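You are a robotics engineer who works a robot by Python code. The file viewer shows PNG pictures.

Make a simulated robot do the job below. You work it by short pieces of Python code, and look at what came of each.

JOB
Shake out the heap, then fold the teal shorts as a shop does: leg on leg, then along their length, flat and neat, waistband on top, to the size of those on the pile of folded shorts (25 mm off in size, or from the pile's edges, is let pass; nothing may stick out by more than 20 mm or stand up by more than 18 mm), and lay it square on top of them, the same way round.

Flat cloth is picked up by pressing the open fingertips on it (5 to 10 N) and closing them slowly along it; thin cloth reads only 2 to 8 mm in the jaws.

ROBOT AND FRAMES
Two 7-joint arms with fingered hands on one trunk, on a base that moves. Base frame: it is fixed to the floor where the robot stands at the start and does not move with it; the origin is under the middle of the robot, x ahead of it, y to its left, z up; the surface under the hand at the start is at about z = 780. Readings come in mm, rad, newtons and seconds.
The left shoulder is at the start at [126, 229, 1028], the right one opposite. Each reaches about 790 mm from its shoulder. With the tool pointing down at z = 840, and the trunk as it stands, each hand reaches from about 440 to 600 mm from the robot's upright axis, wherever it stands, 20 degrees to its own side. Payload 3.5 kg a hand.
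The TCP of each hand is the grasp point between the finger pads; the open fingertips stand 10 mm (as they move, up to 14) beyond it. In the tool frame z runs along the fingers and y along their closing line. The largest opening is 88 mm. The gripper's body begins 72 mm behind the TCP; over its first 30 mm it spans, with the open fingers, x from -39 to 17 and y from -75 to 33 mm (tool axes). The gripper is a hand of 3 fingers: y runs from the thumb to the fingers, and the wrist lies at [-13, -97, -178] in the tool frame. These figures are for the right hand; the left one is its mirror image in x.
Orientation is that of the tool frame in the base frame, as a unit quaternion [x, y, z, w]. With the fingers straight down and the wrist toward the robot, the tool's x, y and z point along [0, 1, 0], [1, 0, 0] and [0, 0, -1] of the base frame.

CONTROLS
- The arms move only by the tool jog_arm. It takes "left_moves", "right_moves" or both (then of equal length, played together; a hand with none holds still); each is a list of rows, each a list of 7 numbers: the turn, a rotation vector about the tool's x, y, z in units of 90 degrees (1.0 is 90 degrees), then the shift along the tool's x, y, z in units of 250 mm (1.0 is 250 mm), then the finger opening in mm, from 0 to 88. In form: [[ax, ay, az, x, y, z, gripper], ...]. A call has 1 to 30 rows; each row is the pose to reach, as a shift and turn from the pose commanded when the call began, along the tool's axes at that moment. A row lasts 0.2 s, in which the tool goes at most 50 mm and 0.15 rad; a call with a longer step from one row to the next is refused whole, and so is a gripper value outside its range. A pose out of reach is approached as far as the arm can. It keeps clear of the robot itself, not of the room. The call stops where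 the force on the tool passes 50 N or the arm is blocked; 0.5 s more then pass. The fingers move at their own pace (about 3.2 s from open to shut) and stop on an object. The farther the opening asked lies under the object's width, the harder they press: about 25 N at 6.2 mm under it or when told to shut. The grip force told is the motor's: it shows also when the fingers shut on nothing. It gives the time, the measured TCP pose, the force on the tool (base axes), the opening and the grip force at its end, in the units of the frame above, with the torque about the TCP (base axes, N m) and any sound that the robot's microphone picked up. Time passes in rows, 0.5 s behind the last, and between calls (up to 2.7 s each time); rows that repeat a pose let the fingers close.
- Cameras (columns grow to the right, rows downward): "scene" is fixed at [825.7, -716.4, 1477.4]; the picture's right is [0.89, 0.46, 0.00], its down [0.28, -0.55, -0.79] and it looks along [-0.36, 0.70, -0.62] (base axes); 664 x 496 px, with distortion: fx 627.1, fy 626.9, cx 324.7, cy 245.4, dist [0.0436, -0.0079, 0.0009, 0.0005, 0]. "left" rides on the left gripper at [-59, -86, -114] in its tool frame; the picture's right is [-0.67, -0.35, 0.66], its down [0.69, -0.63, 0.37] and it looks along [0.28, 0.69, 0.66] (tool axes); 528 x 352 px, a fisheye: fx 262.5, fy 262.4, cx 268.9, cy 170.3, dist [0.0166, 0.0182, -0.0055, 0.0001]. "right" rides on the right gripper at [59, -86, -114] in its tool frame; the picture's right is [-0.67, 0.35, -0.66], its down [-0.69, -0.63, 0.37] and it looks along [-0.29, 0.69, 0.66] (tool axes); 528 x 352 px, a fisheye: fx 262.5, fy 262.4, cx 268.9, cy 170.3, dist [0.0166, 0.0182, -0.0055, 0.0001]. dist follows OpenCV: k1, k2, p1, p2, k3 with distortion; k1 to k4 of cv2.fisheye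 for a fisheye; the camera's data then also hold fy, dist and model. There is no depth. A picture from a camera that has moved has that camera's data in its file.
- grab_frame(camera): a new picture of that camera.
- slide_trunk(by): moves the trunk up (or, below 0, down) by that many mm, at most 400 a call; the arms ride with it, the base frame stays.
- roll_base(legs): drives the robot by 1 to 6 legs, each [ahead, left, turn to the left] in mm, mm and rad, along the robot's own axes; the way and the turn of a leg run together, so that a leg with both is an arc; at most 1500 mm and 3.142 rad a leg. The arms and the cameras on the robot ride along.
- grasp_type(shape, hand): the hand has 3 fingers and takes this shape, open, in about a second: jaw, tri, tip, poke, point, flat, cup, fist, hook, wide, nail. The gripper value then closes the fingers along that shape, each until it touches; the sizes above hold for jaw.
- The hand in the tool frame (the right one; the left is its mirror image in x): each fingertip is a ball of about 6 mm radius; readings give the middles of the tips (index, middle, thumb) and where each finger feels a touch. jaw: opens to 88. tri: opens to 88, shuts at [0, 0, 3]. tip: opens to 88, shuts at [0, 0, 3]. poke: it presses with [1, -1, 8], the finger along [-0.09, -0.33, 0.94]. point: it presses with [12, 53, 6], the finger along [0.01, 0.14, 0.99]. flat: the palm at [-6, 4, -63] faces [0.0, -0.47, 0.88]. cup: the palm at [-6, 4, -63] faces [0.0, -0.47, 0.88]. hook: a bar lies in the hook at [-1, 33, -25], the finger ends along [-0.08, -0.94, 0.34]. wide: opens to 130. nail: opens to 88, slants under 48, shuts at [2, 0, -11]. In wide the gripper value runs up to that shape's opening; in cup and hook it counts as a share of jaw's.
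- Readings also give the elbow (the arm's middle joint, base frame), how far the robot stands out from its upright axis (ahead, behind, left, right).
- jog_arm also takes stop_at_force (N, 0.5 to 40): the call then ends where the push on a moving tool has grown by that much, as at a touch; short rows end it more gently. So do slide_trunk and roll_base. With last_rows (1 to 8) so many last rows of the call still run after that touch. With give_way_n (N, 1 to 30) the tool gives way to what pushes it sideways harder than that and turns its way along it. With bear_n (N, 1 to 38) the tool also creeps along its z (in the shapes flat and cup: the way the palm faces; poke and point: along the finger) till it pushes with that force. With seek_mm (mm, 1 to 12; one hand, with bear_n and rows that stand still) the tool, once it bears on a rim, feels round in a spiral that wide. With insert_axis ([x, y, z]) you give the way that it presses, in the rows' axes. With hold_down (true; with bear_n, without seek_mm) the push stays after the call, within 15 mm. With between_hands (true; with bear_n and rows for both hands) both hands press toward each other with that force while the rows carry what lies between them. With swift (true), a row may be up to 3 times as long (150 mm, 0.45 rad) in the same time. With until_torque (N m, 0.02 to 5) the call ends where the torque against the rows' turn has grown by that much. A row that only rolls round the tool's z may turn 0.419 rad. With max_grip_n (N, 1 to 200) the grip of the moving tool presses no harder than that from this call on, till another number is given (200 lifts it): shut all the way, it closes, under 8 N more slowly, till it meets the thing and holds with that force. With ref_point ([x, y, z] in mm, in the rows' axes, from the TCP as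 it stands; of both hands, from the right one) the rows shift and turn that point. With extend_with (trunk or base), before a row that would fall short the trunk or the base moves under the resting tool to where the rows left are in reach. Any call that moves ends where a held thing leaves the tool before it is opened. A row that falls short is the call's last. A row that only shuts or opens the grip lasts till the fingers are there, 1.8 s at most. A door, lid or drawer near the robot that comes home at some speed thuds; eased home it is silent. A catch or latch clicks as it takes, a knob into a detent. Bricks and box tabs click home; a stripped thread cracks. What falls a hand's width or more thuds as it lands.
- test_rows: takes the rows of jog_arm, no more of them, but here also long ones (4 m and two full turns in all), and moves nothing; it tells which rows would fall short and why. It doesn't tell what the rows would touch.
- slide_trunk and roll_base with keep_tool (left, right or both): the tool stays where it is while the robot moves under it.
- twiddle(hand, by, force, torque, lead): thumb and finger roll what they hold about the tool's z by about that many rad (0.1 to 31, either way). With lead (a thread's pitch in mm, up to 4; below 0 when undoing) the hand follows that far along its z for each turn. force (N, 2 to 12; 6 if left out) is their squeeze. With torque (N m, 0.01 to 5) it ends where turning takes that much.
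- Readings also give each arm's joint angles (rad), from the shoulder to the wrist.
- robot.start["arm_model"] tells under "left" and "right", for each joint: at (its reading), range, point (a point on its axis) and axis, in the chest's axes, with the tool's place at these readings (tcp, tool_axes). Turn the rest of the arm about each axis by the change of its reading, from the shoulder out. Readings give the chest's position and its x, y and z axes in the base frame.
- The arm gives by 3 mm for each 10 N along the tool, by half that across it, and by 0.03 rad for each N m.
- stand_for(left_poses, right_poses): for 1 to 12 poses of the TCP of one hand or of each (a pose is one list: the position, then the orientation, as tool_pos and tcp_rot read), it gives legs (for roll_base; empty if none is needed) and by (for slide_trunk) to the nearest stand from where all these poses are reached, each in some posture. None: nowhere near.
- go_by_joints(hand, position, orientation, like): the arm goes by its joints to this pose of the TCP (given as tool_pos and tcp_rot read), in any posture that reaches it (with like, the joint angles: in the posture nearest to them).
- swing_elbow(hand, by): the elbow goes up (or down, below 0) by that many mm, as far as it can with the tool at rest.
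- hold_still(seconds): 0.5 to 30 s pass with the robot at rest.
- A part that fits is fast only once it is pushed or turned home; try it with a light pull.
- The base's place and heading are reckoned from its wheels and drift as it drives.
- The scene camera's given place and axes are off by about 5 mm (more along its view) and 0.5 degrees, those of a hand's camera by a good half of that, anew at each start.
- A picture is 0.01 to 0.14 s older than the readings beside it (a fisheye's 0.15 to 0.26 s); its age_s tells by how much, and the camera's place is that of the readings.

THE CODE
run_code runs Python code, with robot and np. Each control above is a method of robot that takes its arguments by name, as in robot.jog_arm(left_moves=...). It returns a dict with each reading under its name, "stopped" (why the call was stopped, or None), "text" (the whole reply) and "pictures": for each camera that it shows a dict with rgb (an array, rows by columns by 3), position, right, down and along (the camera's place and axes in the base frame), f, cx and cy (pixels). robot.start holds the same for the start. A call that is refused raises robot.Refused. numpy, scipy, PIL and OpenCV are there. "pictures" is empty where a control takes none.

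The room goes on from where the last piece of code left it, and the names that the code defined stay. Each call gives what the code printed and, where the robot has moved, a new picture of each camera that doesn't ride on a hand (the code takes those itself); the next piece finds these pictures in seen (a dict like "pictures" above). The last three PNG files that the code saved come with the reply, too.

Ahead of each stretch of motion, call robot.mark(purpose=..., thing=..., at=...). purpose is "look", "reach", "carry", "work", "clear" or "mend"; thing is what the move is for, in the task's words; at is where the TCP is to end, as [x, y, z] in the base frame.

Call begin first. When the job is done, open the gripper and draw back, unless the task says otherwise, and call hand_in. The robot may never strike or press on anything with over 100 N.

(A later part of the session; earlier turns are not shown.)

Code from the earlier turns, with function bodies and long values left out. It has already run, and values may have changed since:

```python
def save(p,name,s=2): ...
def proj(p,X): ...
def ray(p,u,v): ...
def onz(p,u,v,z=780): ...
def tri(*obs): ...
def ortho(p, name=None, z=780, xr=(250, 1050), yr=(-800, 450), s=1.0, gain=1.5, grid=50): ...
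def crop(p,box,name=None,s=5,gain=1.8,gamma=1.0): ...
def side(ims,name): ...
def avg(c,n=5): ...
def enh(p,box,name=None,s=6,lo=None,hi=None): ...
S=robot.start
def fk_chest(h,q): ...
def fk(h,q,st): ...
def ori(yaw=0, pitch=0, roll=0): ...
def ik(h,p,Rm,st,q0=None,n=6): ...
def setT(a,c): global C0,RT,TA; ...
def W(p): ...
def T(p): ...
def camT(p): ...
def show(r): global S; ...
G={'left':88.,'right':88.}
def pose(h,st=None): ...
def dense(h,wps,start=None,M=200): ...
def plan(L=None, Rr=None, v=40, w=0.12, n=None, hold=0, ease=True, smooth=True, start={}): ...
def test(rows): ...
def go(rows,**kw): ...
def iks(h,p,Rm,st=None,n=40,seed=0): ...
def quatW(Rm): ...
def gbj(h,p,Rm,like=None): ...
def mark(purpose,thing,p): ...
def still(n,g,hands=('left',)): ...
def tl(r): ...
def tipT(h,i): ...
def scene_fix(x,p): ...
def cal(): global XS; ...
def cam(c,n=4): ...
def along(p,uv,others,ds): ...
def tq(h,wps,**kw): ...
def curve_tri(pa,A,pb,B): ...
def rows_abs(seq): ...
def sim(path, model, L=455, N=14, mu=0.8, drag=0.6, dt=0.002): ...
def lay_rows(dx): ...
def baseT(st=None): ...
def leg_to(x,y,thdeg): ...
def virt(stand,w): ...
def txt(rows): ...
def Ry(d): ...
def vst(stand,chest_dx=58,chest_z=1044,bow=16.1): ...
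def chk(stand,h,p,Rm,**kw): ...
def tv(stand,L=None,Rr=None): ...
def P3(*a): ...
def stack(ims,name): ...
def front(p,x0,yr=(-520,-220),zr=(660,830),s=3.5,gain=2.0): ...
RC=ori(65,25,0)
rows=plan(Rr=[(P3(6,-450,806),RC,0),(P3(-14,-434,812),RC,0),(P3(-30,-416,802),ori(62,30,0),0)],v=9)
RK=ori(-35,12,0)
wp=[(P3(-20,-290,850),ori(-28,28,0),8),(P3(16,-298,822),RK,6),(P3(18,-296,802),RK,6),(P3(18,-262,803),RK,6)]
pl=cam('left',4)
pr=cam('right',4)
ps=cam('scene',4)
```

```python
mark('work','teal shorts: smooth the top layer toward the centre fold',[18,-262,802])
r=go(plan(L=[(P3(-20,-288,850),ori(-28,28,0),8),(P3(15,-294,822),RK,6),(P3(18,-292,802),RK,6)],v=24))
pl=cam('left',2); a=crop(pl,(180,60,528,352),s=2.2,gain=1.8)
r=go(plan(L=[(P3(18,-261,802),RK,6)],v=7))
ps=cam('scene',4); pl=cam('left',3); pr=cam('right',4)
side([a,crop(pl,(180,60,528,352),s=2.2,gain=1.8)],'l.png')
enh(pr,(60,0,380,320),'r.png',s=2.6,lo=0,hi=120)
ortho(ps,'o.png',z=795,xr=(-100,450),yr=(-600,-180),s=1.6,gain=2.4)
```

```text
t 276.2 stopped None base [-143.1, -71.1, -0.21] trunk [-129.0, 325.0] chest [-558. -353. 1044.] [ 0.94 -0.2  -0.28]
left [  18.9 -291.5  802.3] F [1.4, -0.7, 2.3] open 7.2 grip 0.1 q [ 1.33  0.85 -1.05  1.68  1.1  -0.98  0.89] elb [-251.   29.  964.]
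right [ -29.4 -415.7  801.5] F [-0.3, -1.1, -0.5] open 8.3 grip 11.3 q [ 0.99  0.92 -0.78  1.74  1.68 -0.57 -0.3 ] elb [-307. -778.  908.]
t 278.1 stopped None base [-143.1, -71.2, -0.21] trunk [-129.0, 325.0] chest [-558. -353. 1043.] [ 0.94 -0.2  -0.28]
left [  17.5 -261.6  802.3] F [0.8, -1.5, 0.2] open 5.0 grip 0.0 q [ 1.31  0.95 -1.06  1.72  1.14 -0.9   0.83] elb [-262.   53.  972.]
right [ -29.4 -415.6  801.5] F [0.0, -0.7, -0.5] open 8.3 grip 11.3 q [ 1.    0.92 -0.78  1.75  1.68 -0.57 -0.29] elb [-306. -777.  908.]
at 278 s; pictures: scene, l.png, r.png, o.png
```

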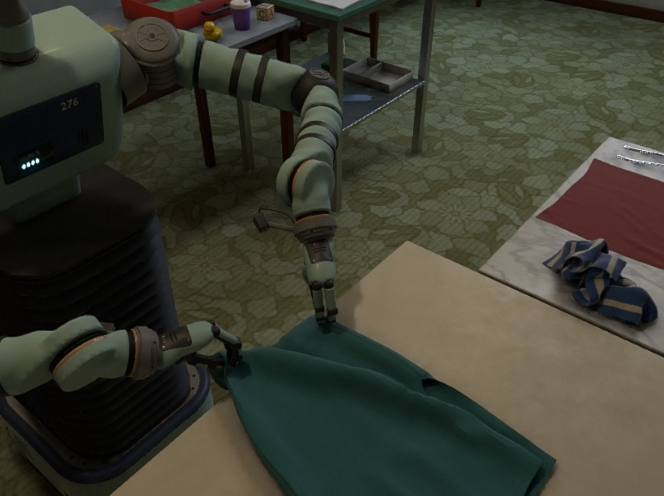

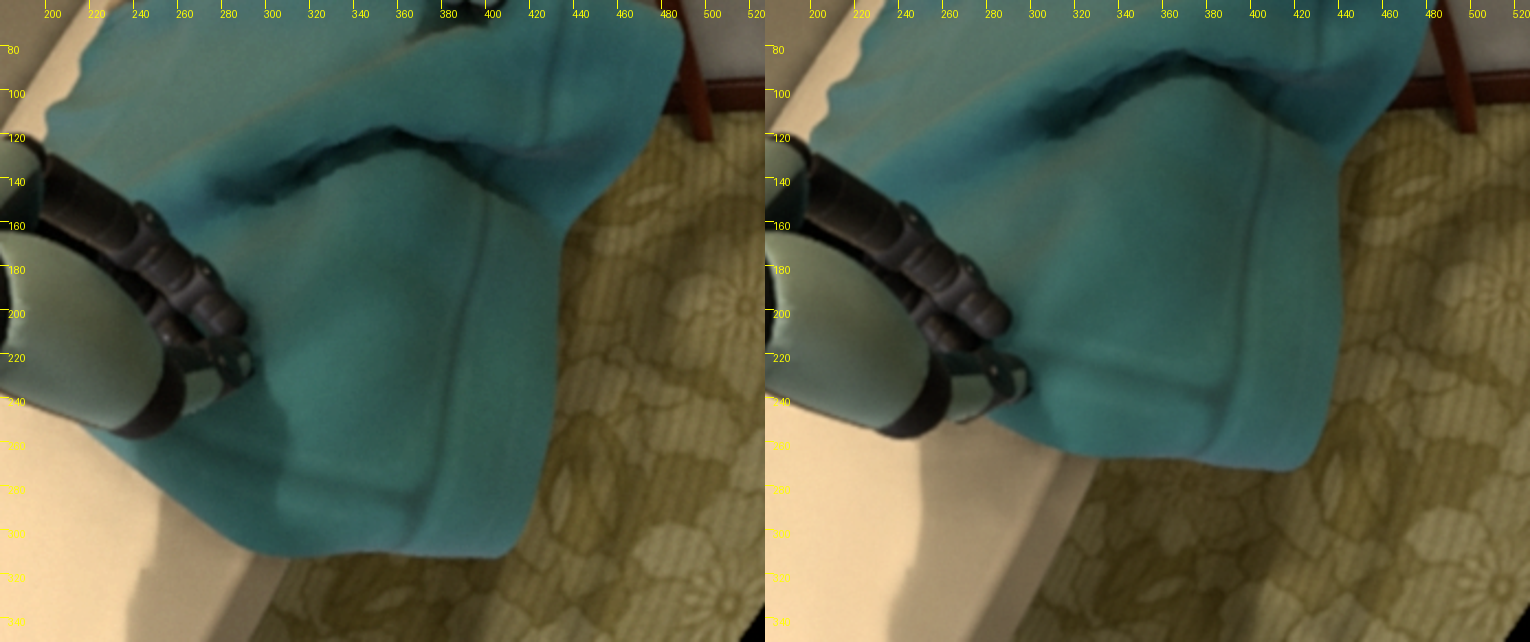

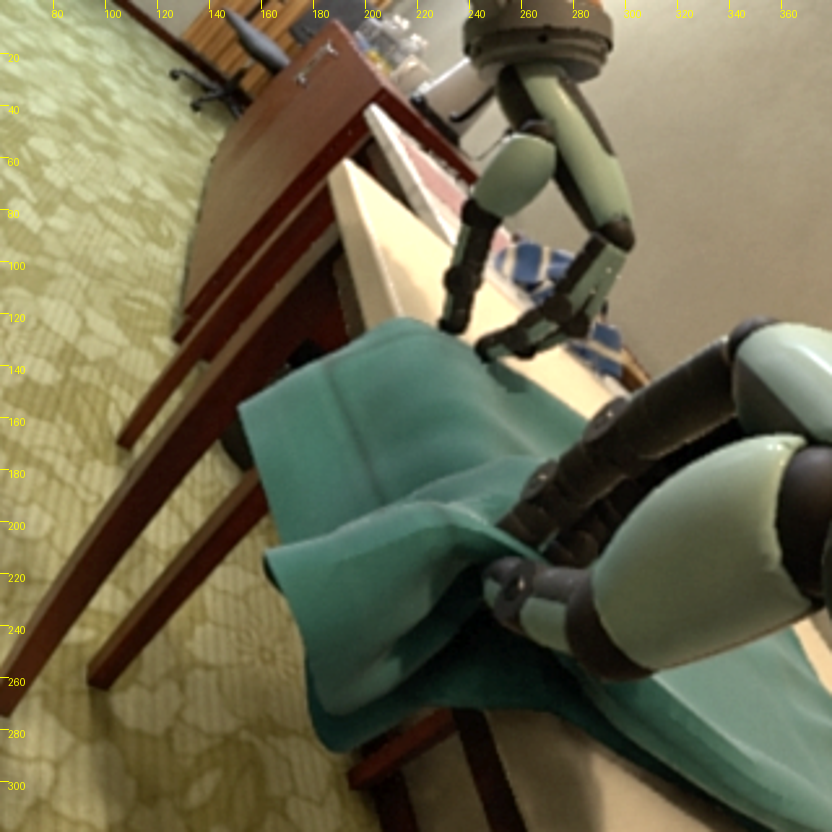

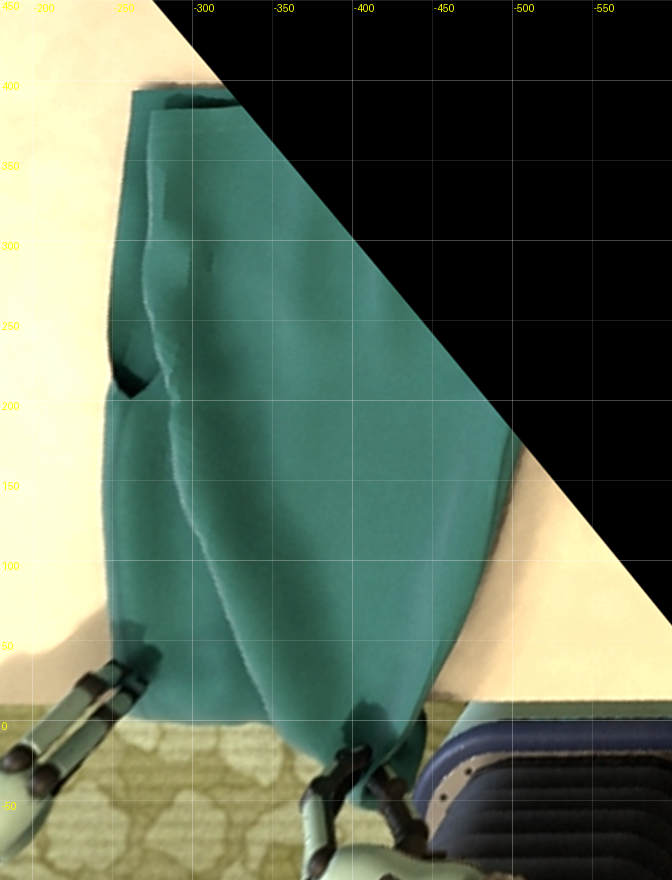

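```python
mark('mend','teal shorts: smooth the top layer toward the centre fold',[18,-260,796])
r=go(plan(L=[(P3(18,-278,806),RK,5),(P3(18,-292,802),RK,5),(P3(18,-292,796),RK,5)],v=10))
print([l for l in S['text'].split('\n') if 'touch' in l or 'fingertips' in l])
pr=cam('right',4); pl=cam('left',3)
side([enh(pr,(160,60,320,200),s=5,lo=0,hi=120),crop(pl,(180,100,450,330),s=3,gain=1.8)],'r.png')
```

```text
t 279.6 stopped None base [-143.1, -71.1, -0.21] trunk [-129.0, 325.0] chest [-558. -353. 1043.] [ 0.94 -0.2  -0.28]
left [  18.3 -291.6  796.3] F [1.5, -0.7, 2.4] open 5.0 grip 0.1 q [ 1.34  0.86 -1.07  1.68  1.09 -0.96  0.9 ] elb [-250.   30.  963.]
right [ -29.5 -415.7  801.6] F [-0.4, -1.0, 0.1] open 8.3 grip 11.3 q [ 1.    0.92 -0.78  1.75  1.68 -0.57 -0.29] elb [-306. -777.  908.]
['left_fingertips: [[-5.2, 8.2, 2.4], [9.4, 8.9, 2.6], [0.6, -8.6, 3.3]]', 'right_fingertips: [[3.7, 8.1, 3.4], [-8.6, 8.7, 1.2], [1.2, -4.7, 1.1]]']
at 280 s; pictures: scene, r.png
```

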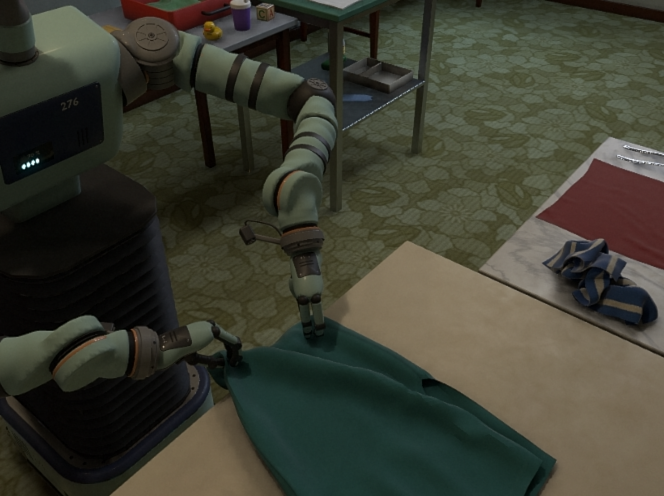

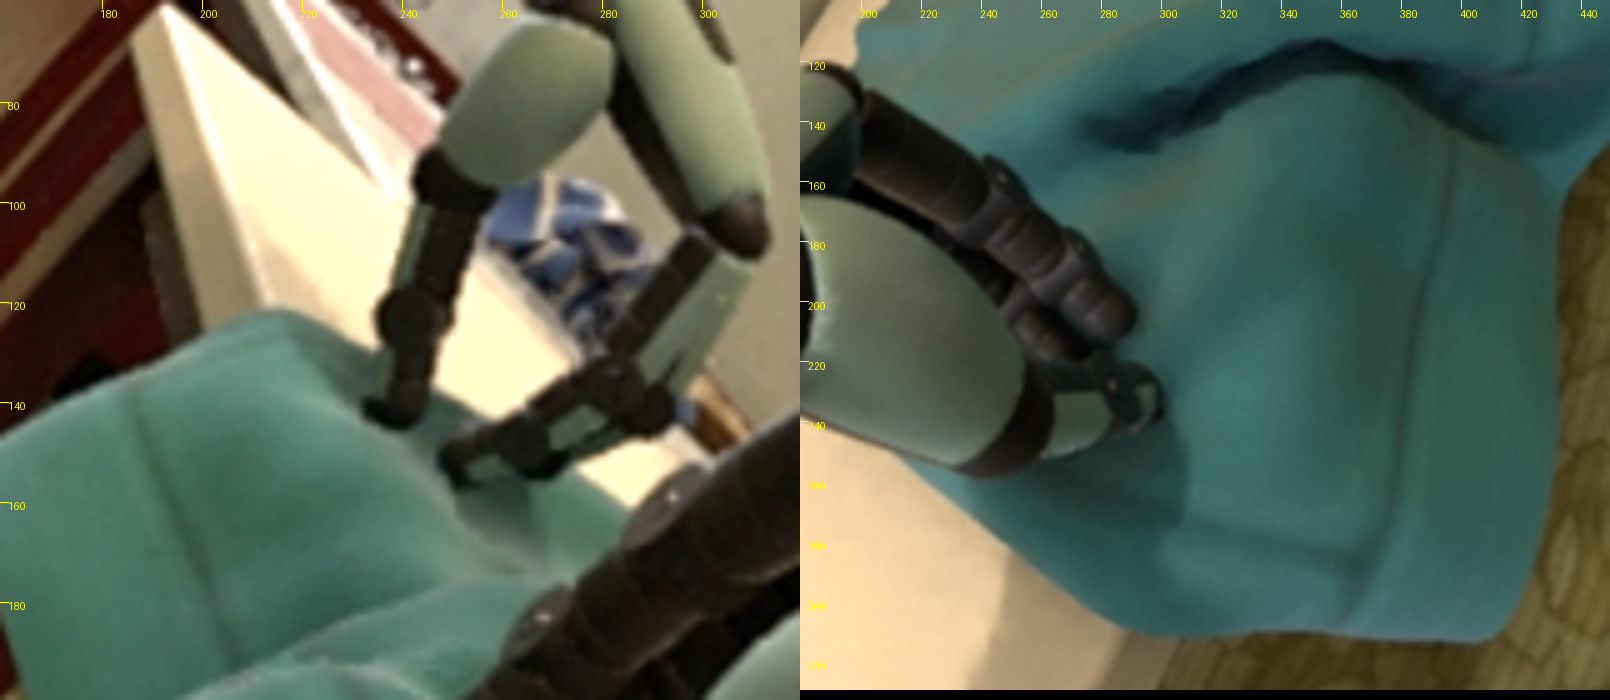

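```python
r=go(plan(L=[(P3(18,-286,795),RK,5),(P3(18,-260,795),RK,5)],v=7))
ps=cam('scene',4); pl=cam('left',3); pr=cam('right',4)
side([enh(pr,(60,0,380,320),s=2.4,lo=0,hi=120),crop(pl,(180,30,528,352),s=2.4,gain=1.8)],'l.png')
ortho(ps,'o.png',z=795,xr=(-100,450),yr=(-600,-180),s=1.6,gain=2.4)
```

```text
t 281.5 stopped None base [-143.1, -71.1, -0.21] trunk [-129.0, 325.0] chest [-558. -353. 1043.] [ 0.94 -0.2  -0.28]
left [  18.1 -259.5  794.7] F [0.5, -2.2, 0.6] open 5.0 grip 4.0 q [ 1.3   0.94 -1.05  1.71  1.13 -0.89  0.81] elb [-264.   54.  968.]
right [ -29.5 -415.4  801.6] F [-1.0, -1.0, 0.2] open 8.3 grip 11.1 q [ 1.    0.92 -0.78  1.75  1.68 -0.57 -0.29] elb [-306. -777.  908.]
at 282 s; pictures: scene, l.png, o.png
```

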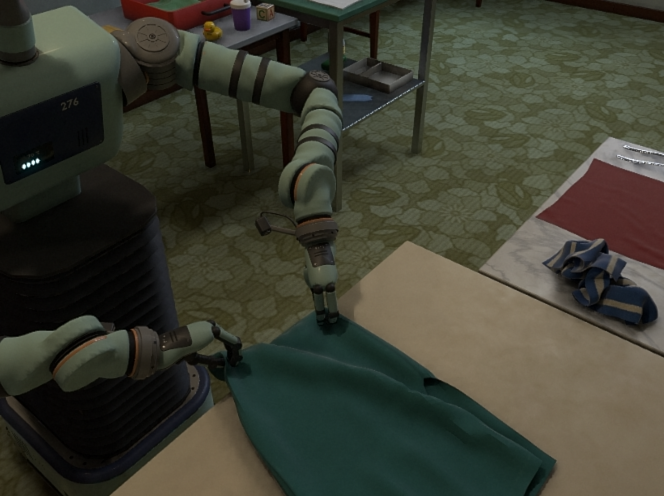

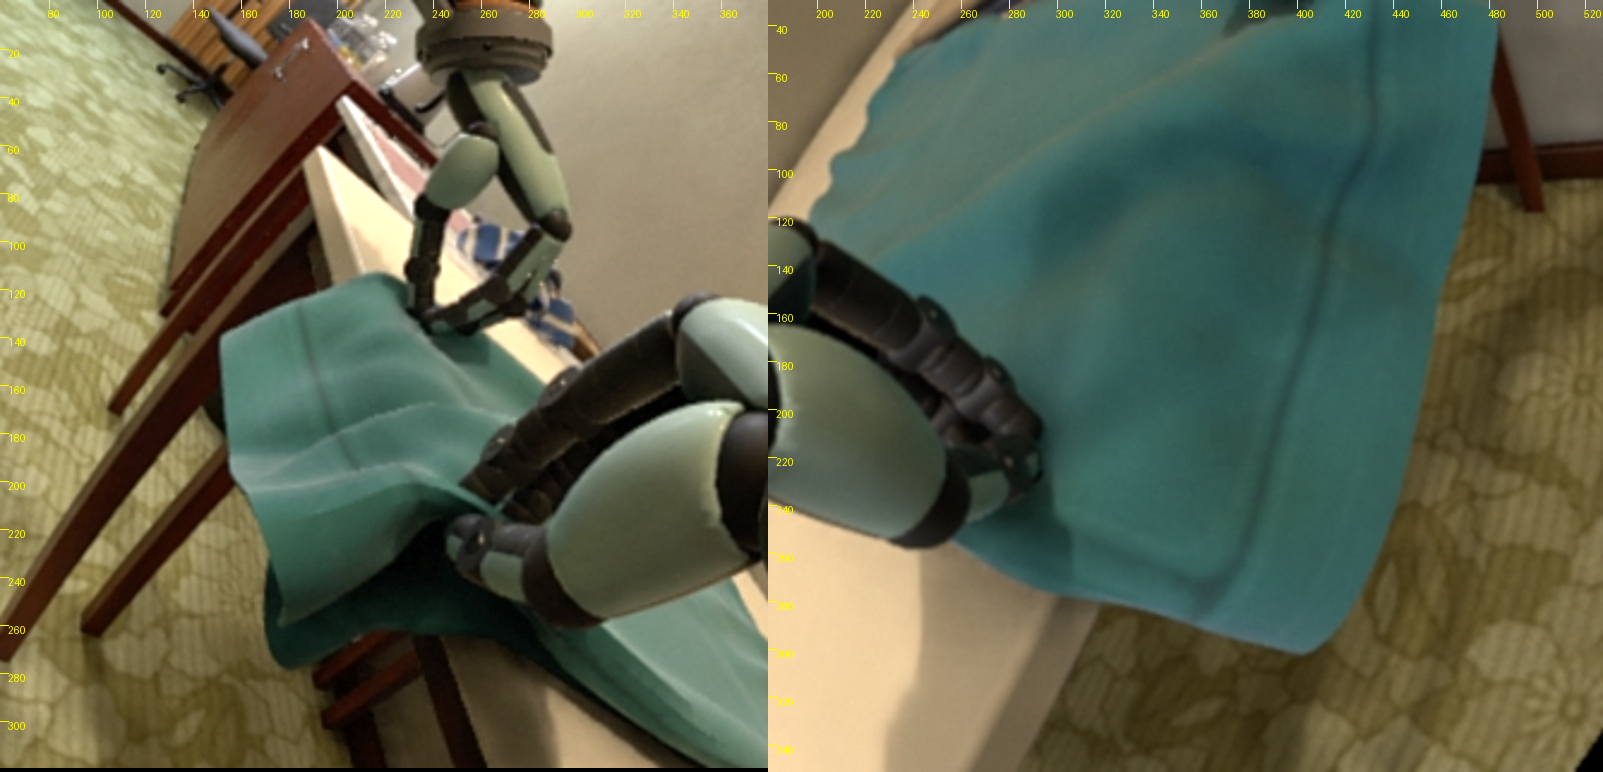

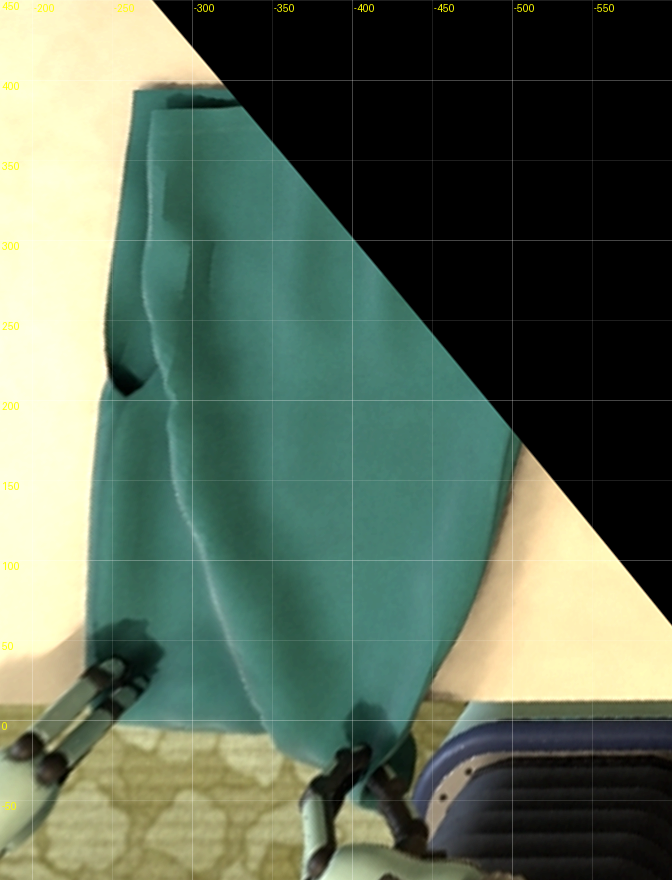

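```python
def thumb_at(p,Rm,g): return (np.array(p,float)+Rm@np.array([0,g/2+6,-1.5]),Rm,g)
def seq(h,wps,**kw):
    rows=rows_abs({h:wps}); return robot.test_rows(**rows)['text'].split('\n')[0]
pL,_=pose('left')
for yaw in (-15,-25):
  for pit in (85,95):
    A=ori(yaw,pit,0)
    wp=[(pL+P3(0,0,12),RK,14),(P3(-50,-262,835),ori(-28,35,0),50),(P3(-95,-268,790),ori(yaw,65,0),88),thumb_at((-70,-262,700),A,88),thumb_at((0,-272,702),A,88),thumb_at((-25,-272,752),ori(yaw,pit-8,0),88),thumb_at((-45,-272,778),ori(yaw,70,0),60),thumb_at((-45,-272,780),ori(yaw,60,0),6),(P3(-100,-272,1000),Ry(30)@ori(yaw,60,0),0)]
    print(yaw,pit,seq('left',wp))
print(tri((pr,151,139),(pl,403,301)))
```

```text
-15 85 every row is in reach
-15 95 every row is in reach
-25 85 every row is in reach
-25 95 every row is in reach
(array([ -41.4, -242.8,  717.5]), [2.3, 2.3])
at 282 s; pictures: scene
```

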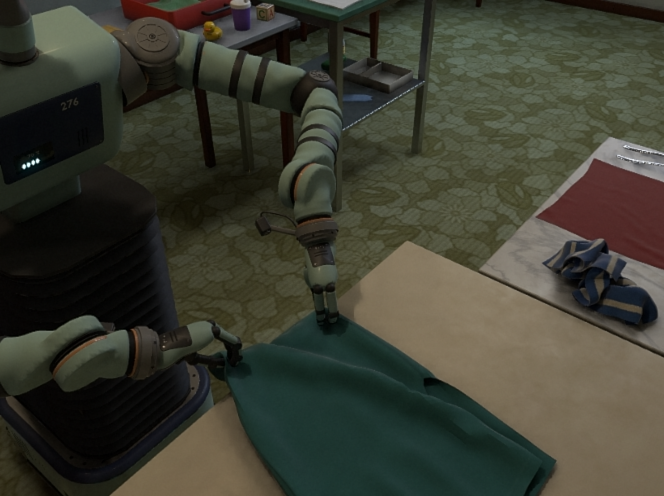

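```python
AL=ori(-20,88,0)
mark('reach','teal shorts waistband, at the centre fold',[0,-270,752])
wp=[(pL+P3(0,0,5),RK,14),(pL+P3(-8,0,26),RK,26),(P3(-60,-256,835),ori(-28,38,0),60),(P3(-98,-250,795),ori(-22,66,0),88),thumb_at((-72,-246,697),AL,88)]
rows=plan(L=wp,v=36,w=0.12)
t=test(rows)['text']
if 'short' not in t: r=go(rows)
ps=cam('scene',3); pl=cam('left',4); pr=cam('right',4)
side([enh(pr,(60,0,380,320),s=2.4,lo=0,hi=120),crop(pl,(150,0,528,352),s=2.2,gain=2.2)],'l.png')
```

```text
15 rows: every row is in reach
left fingertips at the last pose, as now bent (base frame): [[412.0, -91.0, 751.0], [419.0, -79.0, 752.0], [413.0, -85.0, 743.0]]
t 284.9 stopped None base [-143.2, -71.1, -0.21] trunk [-129.0, 325.0] chest [-559. -353. 1044.] [ 0.94 -0.2  -0.28]
left [ -72.5 -246.7  747.1] F [0.9, -4.9, 1.9] open 85.7 grip 0.1 q [ 0.42  0.47 -0.72  1.5  -2.01 -1.12  2.99] elb [-449.   -3.  760.]
right [ -29.4 -415.6  801.5] F [-1.0, 0.0, 0.4] open 8.3 grip 11.7 q [ 1.    0.92 -0.78  1.74  1.68 -0.57 -0.3 ] elb [-306. -777.  908.]
at 285 s; pictures: scene, l.png
```

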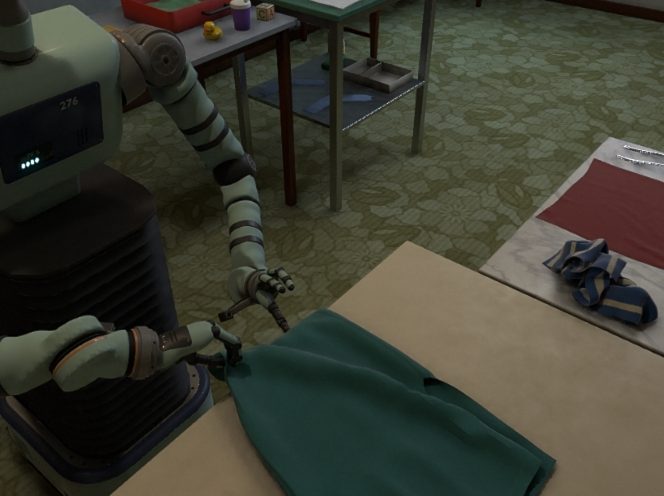

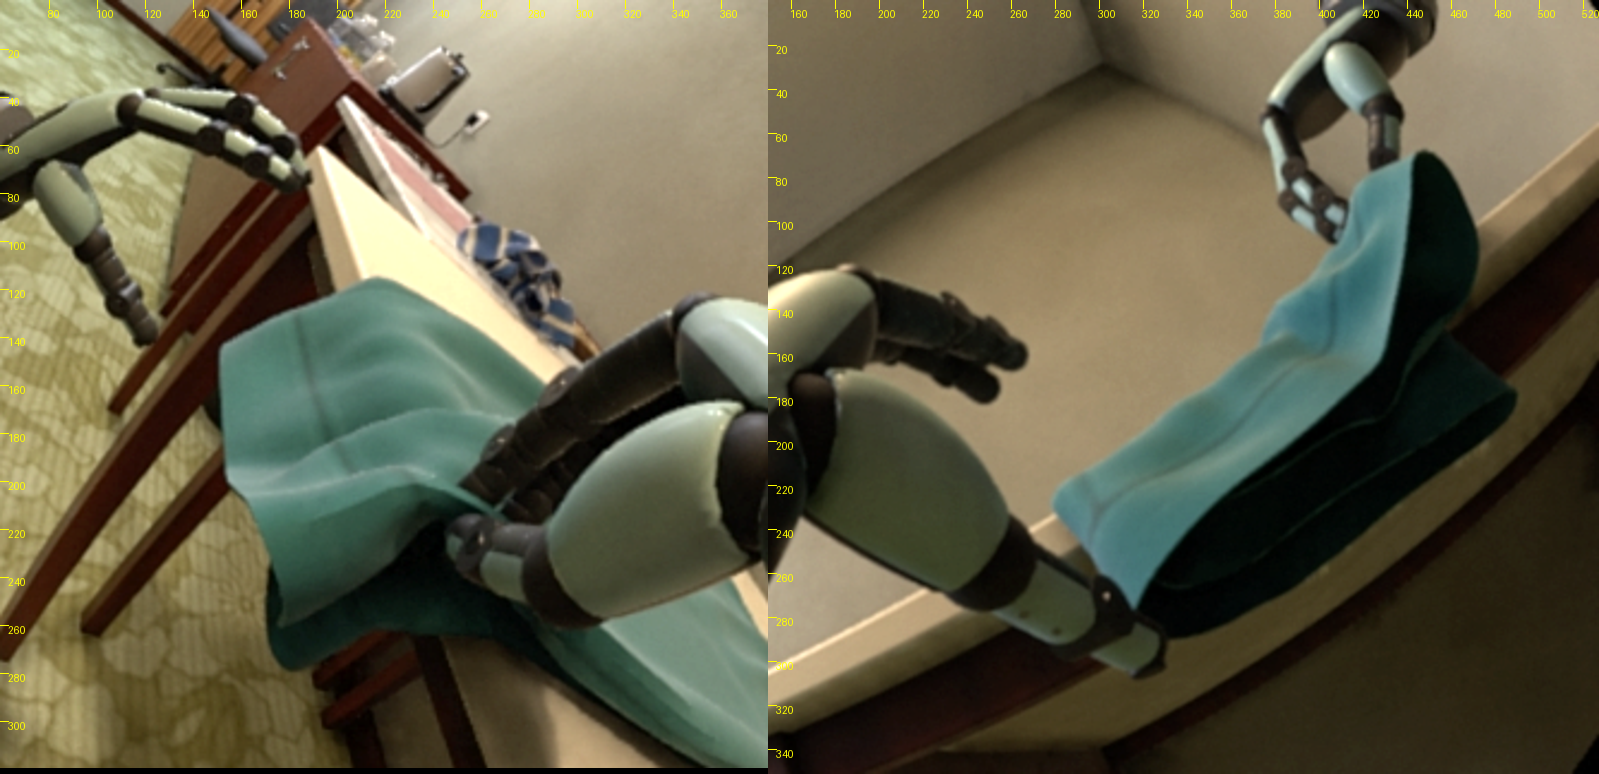

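```python
enh(pl,(260,40,510,320),'l.png',s=4,lo=0,hi=45)
def onx(p,u,v,x):
    o,d=np.array(p['position']),ray(p,u,v)
    if isinstance(d,tuple): o,d=d
    return o+d*(x-o[0])/d[0]
for uv in ((325,286),(335,289),(360,283),(400,258),(450,218),(489,180)):
    print(uv,[np.round(onx(pl,*uv,x)).tolist() for x in (-30,-15,0)])
print('bottom corner',tri((pl,489,180),(pr,178,278)))
print('fold corner',tri((pl,317,276),(pr,151,146)))
print(tipT('left',2),tipT('left',0))
wp=[thumb_at((2,-270,699),AL,88),thumb_at((-8,-270,725),AL,88),thumb_at((-25,-270,752),ori(-20,82,0),88),thumb_at((-45,-270,778),ori(-20,70,0),60),thumb_at((-45,-270,780),ori(-20,60,0),6),(P3(-100,-272,1000),Ry(30)@ori(-20,60,0),0)]
print(test(plan(L=wp,v=30))['text'][:300])
```

```text
(325, 286) [[-30.0, -247.0, 709.0], [-15.0, -246.0, 712.0], [0.0, -245.0, 716.0]]
(335, 289) [[-30.0, -252.0, 703.0], [-15.0, -251.0, 707.0], [0.0, -250.0, 710.0]]
(360, 283) [[-30.0, -268.0, 698.0], [-15.0, -268.0, 701.0], [0.0, -269.0, 704.0]]
(400, 258) [[-30.0, -298.0, 697.0], [-15.0, -301.0, 700.0], [0.0, -304.0, 703.0]]
(450, 218) [[-30.0, -343.0, 698.0], [-15.0, -350.0, 701.0], [0.0, -357.0, 704.0]]
(489, 180) [[-30.0, -388.0, 700.0], [-15.0, -399.0, 703.0], [0.0, -410.0, 706.0]]
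bottom corner (array([ -12.4, -401.2,  702.7]), [0.8, 0.8])
fold corner (array([ -40.4, -247.7,  713. ]), [1.4, 1.4])
[ -73.16596892 -247.00870061  696.98851912] [ -71.05337699 -254.07704145  796.37979395]
18 rows: every row is in reach
left fingertips at the last pose, as now bent (base frame): [[418.0, -128.0, 1025.0], [426.0, -114.0, 1021.0], [342.0, -88.0, 973.0]]
every row is in reach
left fingertips at the last pose, as now bent (base frame): [[418.0, -128.0, 1025.0], [426.0, -114.0, 1021.0], [342.0, -88.0, 973.0]]
at 285 s; pictures: scene, l.png
```

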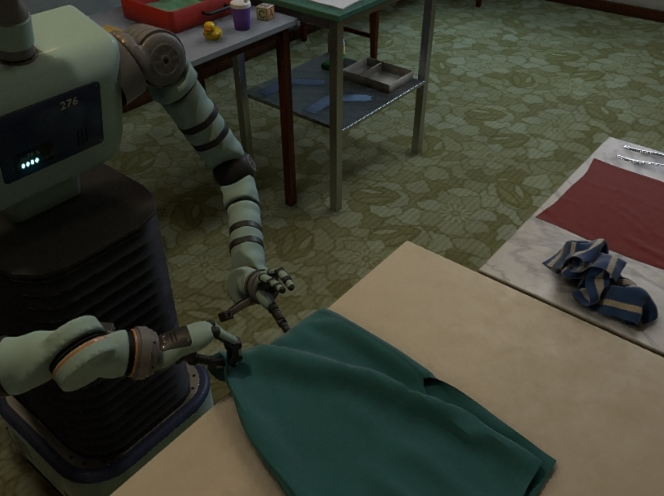

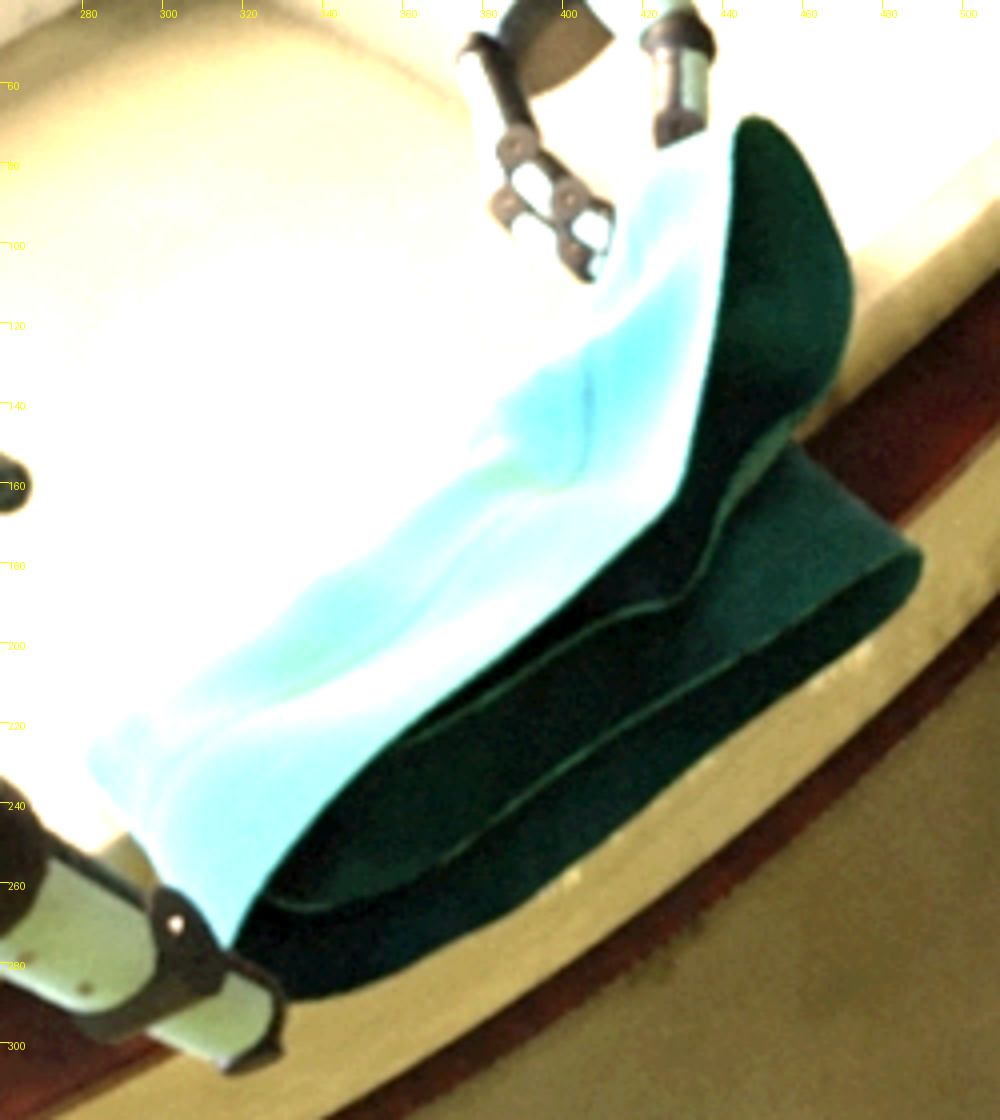

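```python
enh(pr,(60,20,200,170),'r.png',s=6,lo=0,hi=120)
pL,RLc=pose('left')
for a,b in (((320,294),(120,137)),((303,270),(111,126)),((247,250),(100,105))):
    X,e=tri((pl,*a),(pr,*b)); print(X,e,np.round(RLc.T@(X-pL),1))
for pit in (98,105,112):
  for yaw in (-20,-10,0):
    A=ori(yaw,pit,0)
    wp=[thumb_at((-45,-262,690),A,88),thumb_at((8,-270,690),A,88),thumb_at((-25,-270,752),ori(yaw,85,0),88),thumb_at((-45,-270,780),ori(-20,60,0),6)]
    print(pit,yaw,seq('left',wp)[:160])
```

```text
[ -74.4 -245.7  696.8] [2.4, 2.4] [  0.1 -50.3  -0.5]
[ -91.2 -246.8  705.1] [1.0, 1.0] [ -6.6 -42.5 -16.2]
[-113.9 -234.4  714.4] [0.4, 0.4] [ -2.7 -34.1 -42. ]
98 -20 left hand would fall short: row 1, 2 (row 1: joint 7 at its end (1 is at the shoulder); short by 16.0 mm and 0.122 rad; another posture of the arm reaches the l
98 -10 left hand would fall short: row 2 (row 2: joint 7 at its end (1 is at the shoulder); short by 54.0 mm and 0.017 rad; another posture of the arm reaches the last
98 0 left hand would fall short: row 2 (row 2: joint 7 at its end (1 is at the shoulder); short by 6.0 mm and 0.0 rad; another posture of the arm reaches the last po
105 -20 left hand would fall short: row 1, 2, 3 (row 1: joint 7 at its end (1 is at the shoulder); short by 15.0 mm and 0.227 rad; another posture of the arm reaches th
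105 -10 left hand would fall short: row 1, 2, 3 (row 1: joint 7 at its end (1 is at the shoulder); short by 12.0 mm and 0.192 rad; another posture of the arm reaches th
105 0 left hand would fall short: row 1, 2 (row 1: joint 7 at its end (1 is at the shoulder); short by 5.0 mm and 0.105 rad; another posture of the arm reaches the la
112 -20 left hand would fall short: row 1, 2, 3 (row 1: joint 7 at its end (1 is at the shoulder); short by 14.0 mm and 0.349 rad; another posture of the arm reaches th
112 -10 left hand would fall short: row 1, 2, 3 (row 1: joint 7 at its end (1 is at the shoulder); short by 14.0 mm and 0.332 rad; another posture of the arm reaches th
112 0 left hand would fall short: row 1, 2, 3 (row 1: joint 7 at its end (1 is at the shoulder); short by 12.0 mm and 0.297 rad; another posture of the arm reaches th
at 285 s; pictures: scene, r.png
```

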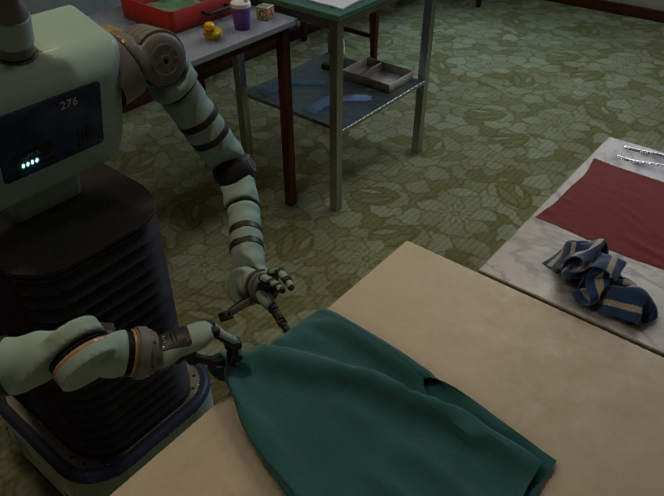

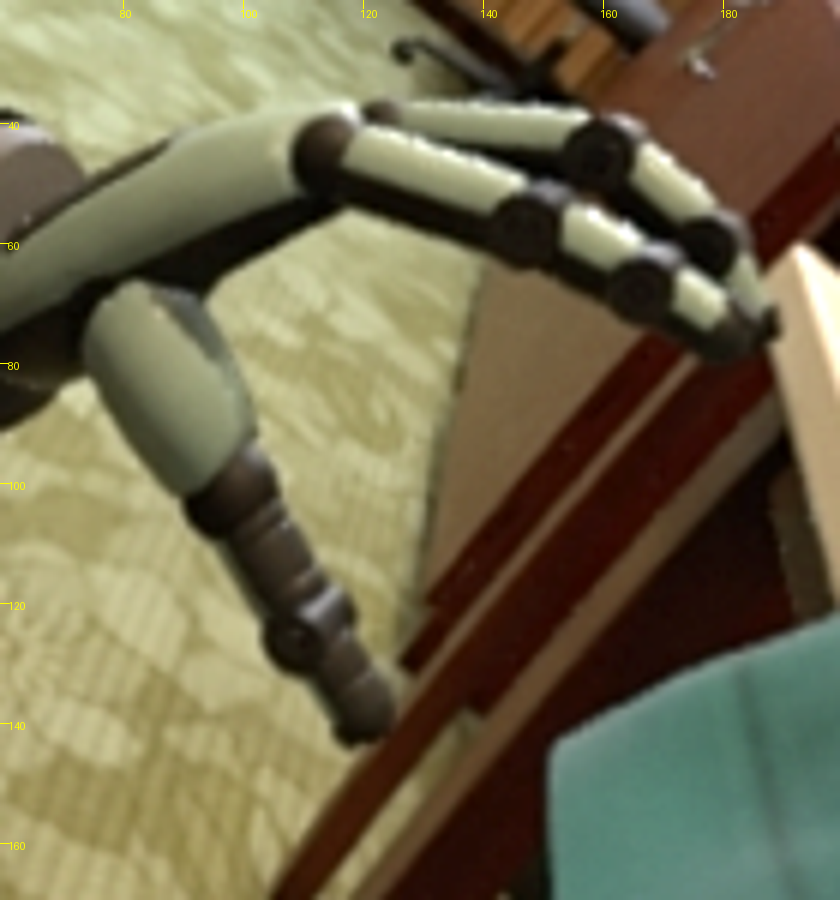

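```python
r=robot.grasp_type(shape='wide',hand='left'); show(r); G['left']=130.
print(S['left_fingertips'],S['left_opening'])
def tip_w(g):
    # thumb tip in the tool frame for the wide shape, from the readings
    t=np.array(S['left_fingertips'][2])
    return t
pr=cam('right',3); enh(pr,(40,0,220,190),'r.png',s=5,lo=0,hi=120)
```

```text
t 285.8 stopped None base [-143.1, -71.2, -0.21] trunk [-129.0, 325.0] chest [-559. -353. 1044.] [ 0.94 -0.2  -0.28]
left [ -72.6 -246.5  747. ] F [1.6, -5.5, 1.8] open 128.9 grip 0.1 q [ 0.41  0.47 -0.72  1.5  -2.01 -1.12  2.98] elb [-450.   -2.  760.]
right [ -29.5 -415.6  801.5] F [-1.0, 0.0, 0.4] open 8.3 grip 11.1 q [ 1.    0.92 -0.78  1.74  1.68 -0.58 -0.3 ] elb [-306. -777.  908.]
[[-5.5, 71.2, -11.9], [10.1, 69.7, -11.3], [0.1, -70.8, -11.9]] 128.9
at 286 s; pictures: scene, r.png
```

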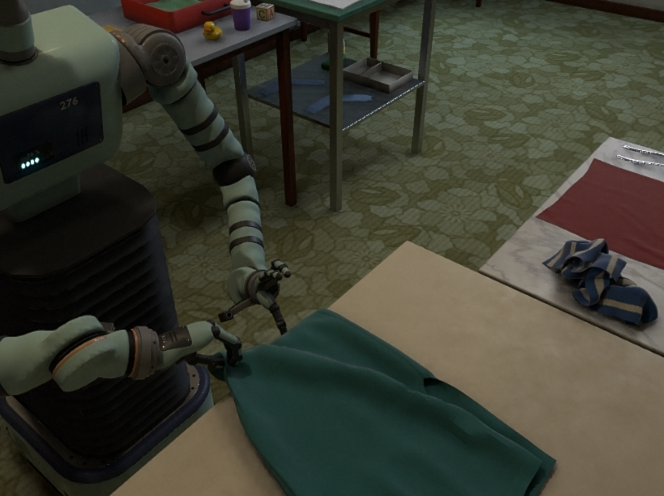

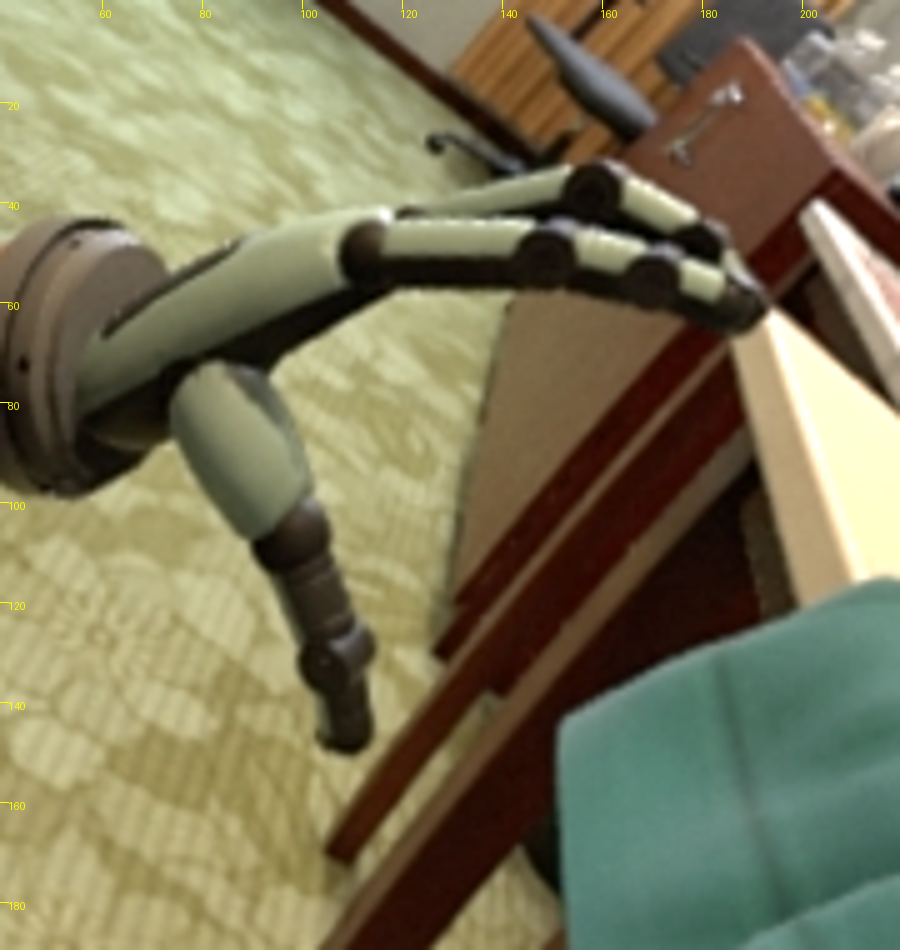

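```python
def th(p,Rm,g):
    zt=np.interp(g,[0,60,88,110,130],[3,3,1,-4.5,-12])
    return (np.array(p,float)-Rm@np.array([0,-(g/2+6),zt]),Rm,g)
ok=None
for yaw,pit in ((-10,88),(-10,85),(-5,86),(-10,82)):
    A=ori(yaw,pit,0)
    wp=[th((-45,-262,682),A,112),th((10,-272,680),A,110)]
    rows=plan(L=wp,v=16)
    t=test(rows)['text']
    if 'short' not in t: ok=(yaw,pit); break
print(ok)
if ok:
    AL=A
    r=go(rows)
    print(tipT('left',2),tipT('left',0))
    pl=cam('left',4); pr=cam('right',4)
    side([enh(pr,(100,40,300,280),s=3.6,lo=0,hi=120),enh(pl,(150,60,528,352),s=2.9,lo=0,hi=70)],'l.png')
```

```text
8 rows: every row is in reach
left fingertips at the last pose, as now bent (base frame): [[484.0, -131.0, 812.0], [490.0, -118.0, 811.0], [481.0, -125.0, 670.0]]
(-10, 88)
t 287.9 stopped None base [-143.2, -71.1, -0.21] trunk [-129.0, 325.0] chest [-560. -353. 1044.] [ 0.94 -0.2  -0.28]
left [  14.4 -273.9  742.7] F [-5.5, -3.6, 8.8] open 89.6 grip 0.0 q [ 0.65  0.24 -0.65  1.1  -1.96 -1.2   2.95] elb [-383.  -81.  764.]
right [ -30.1 -415.8  801.5] F [-0.4, -1.6, -0.8] open 8.3 grip 11.6 q [ 1.    0.92 -0.78  1.74  1.68 -0.58 -0.3 ] elb [-306. -776.  907.]
[  14.73565678 -273.54451687  692.07880982] [  15.77217508 -279.04320335  796.4551485 ]
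at 288 s; pictures: scene, l.png
```

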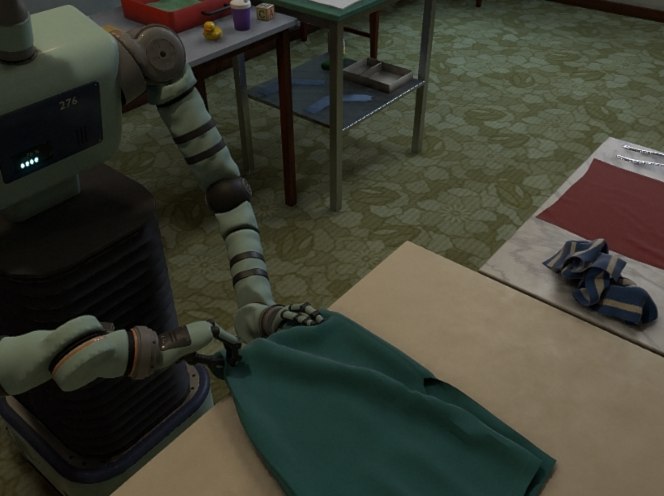

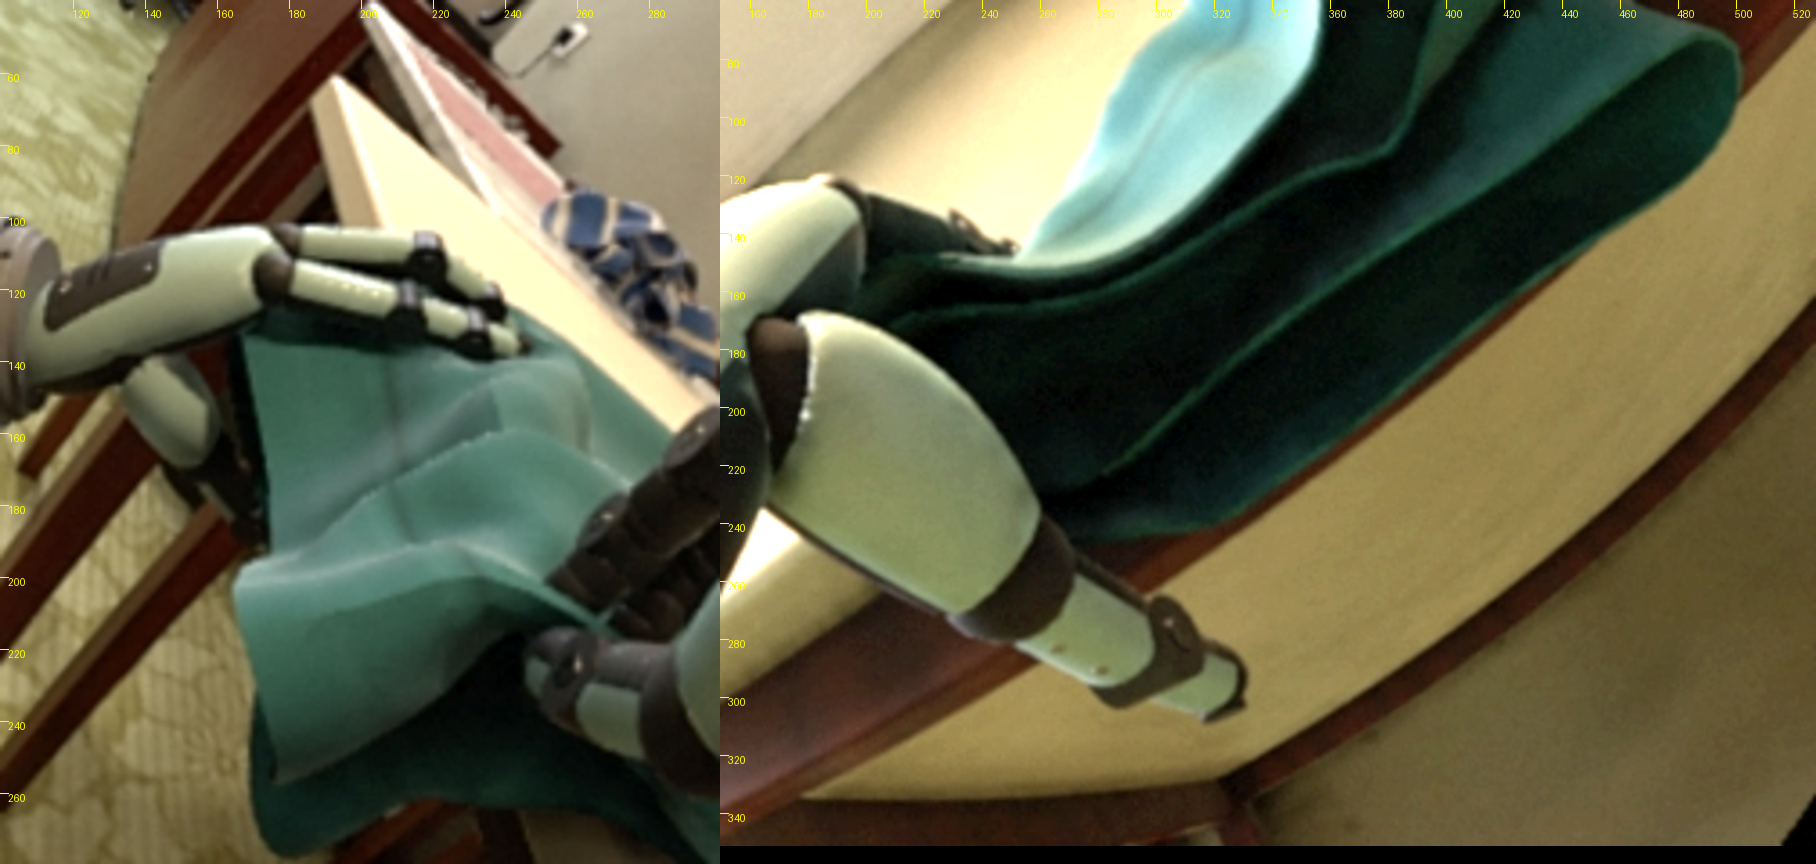

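```python
print(pl['position'])
for uv in ((275,244),(300,244),(325,238),(400,182),(495,100)):
    print(uv,[np.round(onx(pl,*uv,x)).tolist() for x in (-30,-15,0)])
for uv in ((222,149),(250,151),(290,143)):
    print('top',uv,[np.round(onx(pl,*uv,x)).tolist() for x in (-70,-55,-40)])
curve_tri(pl,[(222,149),(250,151),(290,143),(320,118)],pr,[(166,128),(169,145),(173,165),(175,192)])
ps=cam('scene',4)
ortho(ps,'o.png',z=795,xr=(-100,450),yr=(-600,-180),s=1.6,gain=2.4)
print([l for l in S['text'].split('\n') if 'touch' in l or 'fingertips' in l])
```

```text
[-110.30953839 -311.23761942  659.        ]
(275, 244) [[-30.0, -281.0, 704.0], [-15.0, -276.0, 713.0], [0.0, -270.0, 721.0]]
(300, 244) [[-30.0, -290.0, 698.0], [-15.0, -286.0, 706.0], [0.0, -282.0, 713.0]]
(325, 238) [[-30.0, -298.0, 695.0], [-15.0, -296.0, 701.0], [0.0, -293.0, 708.0]]
(400, 182) [[-30.0, -329.0, 694.0], [-15.0, -332.0, 701.0], [0.0, -336.0, 707.0]]
(495, 100) [[-30.0, -378.0, 693.0], [-15.0, -390.0, 699.0], [0.0, -403.0, 705.0]]
top (222, 149) [[-70.0, -294.0, 714.0], [-55.0, -288.0, 734.0], [-40.0, -281.0, 755.0]]
top (250, 151) [[-70.0, -300.0, 706.0], [-55.0, -296.0, 723.0], [-40.0, -292.0, 741.0]]
top (290, 143) [[-70.0, -309.0, 700.0], [-55.0, -309.0, 715.0], [-40.0, -308.0, 730.0]]
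(222, 149) [168. 140.] [ -44.8 -283.2  747.9] [0.1, 0.1]
(250, 151) [170. 152.] [ -38.3 -292.1  742.7] [0.0, 0.0]
(290, 143) [173. 168.] [ -32.1 -307.3  737.7] [0.1, 0.1]
(320, 118) [174. 179.] [ -32.6 -323.8  737.6] [0.0, 0.0]
['left_fingertips: [[-4.8, 53.8, 0.9], [8.9, 50.6, 3.0], [0.3, -50.6, 1.5]]', 'right_fingertips: [[3.7, 8.1, 3.4], [-8.6, 8.7, 1.2], [1.2, -4.7, 1.1]]']
at 288 s; pictures: o.png
```

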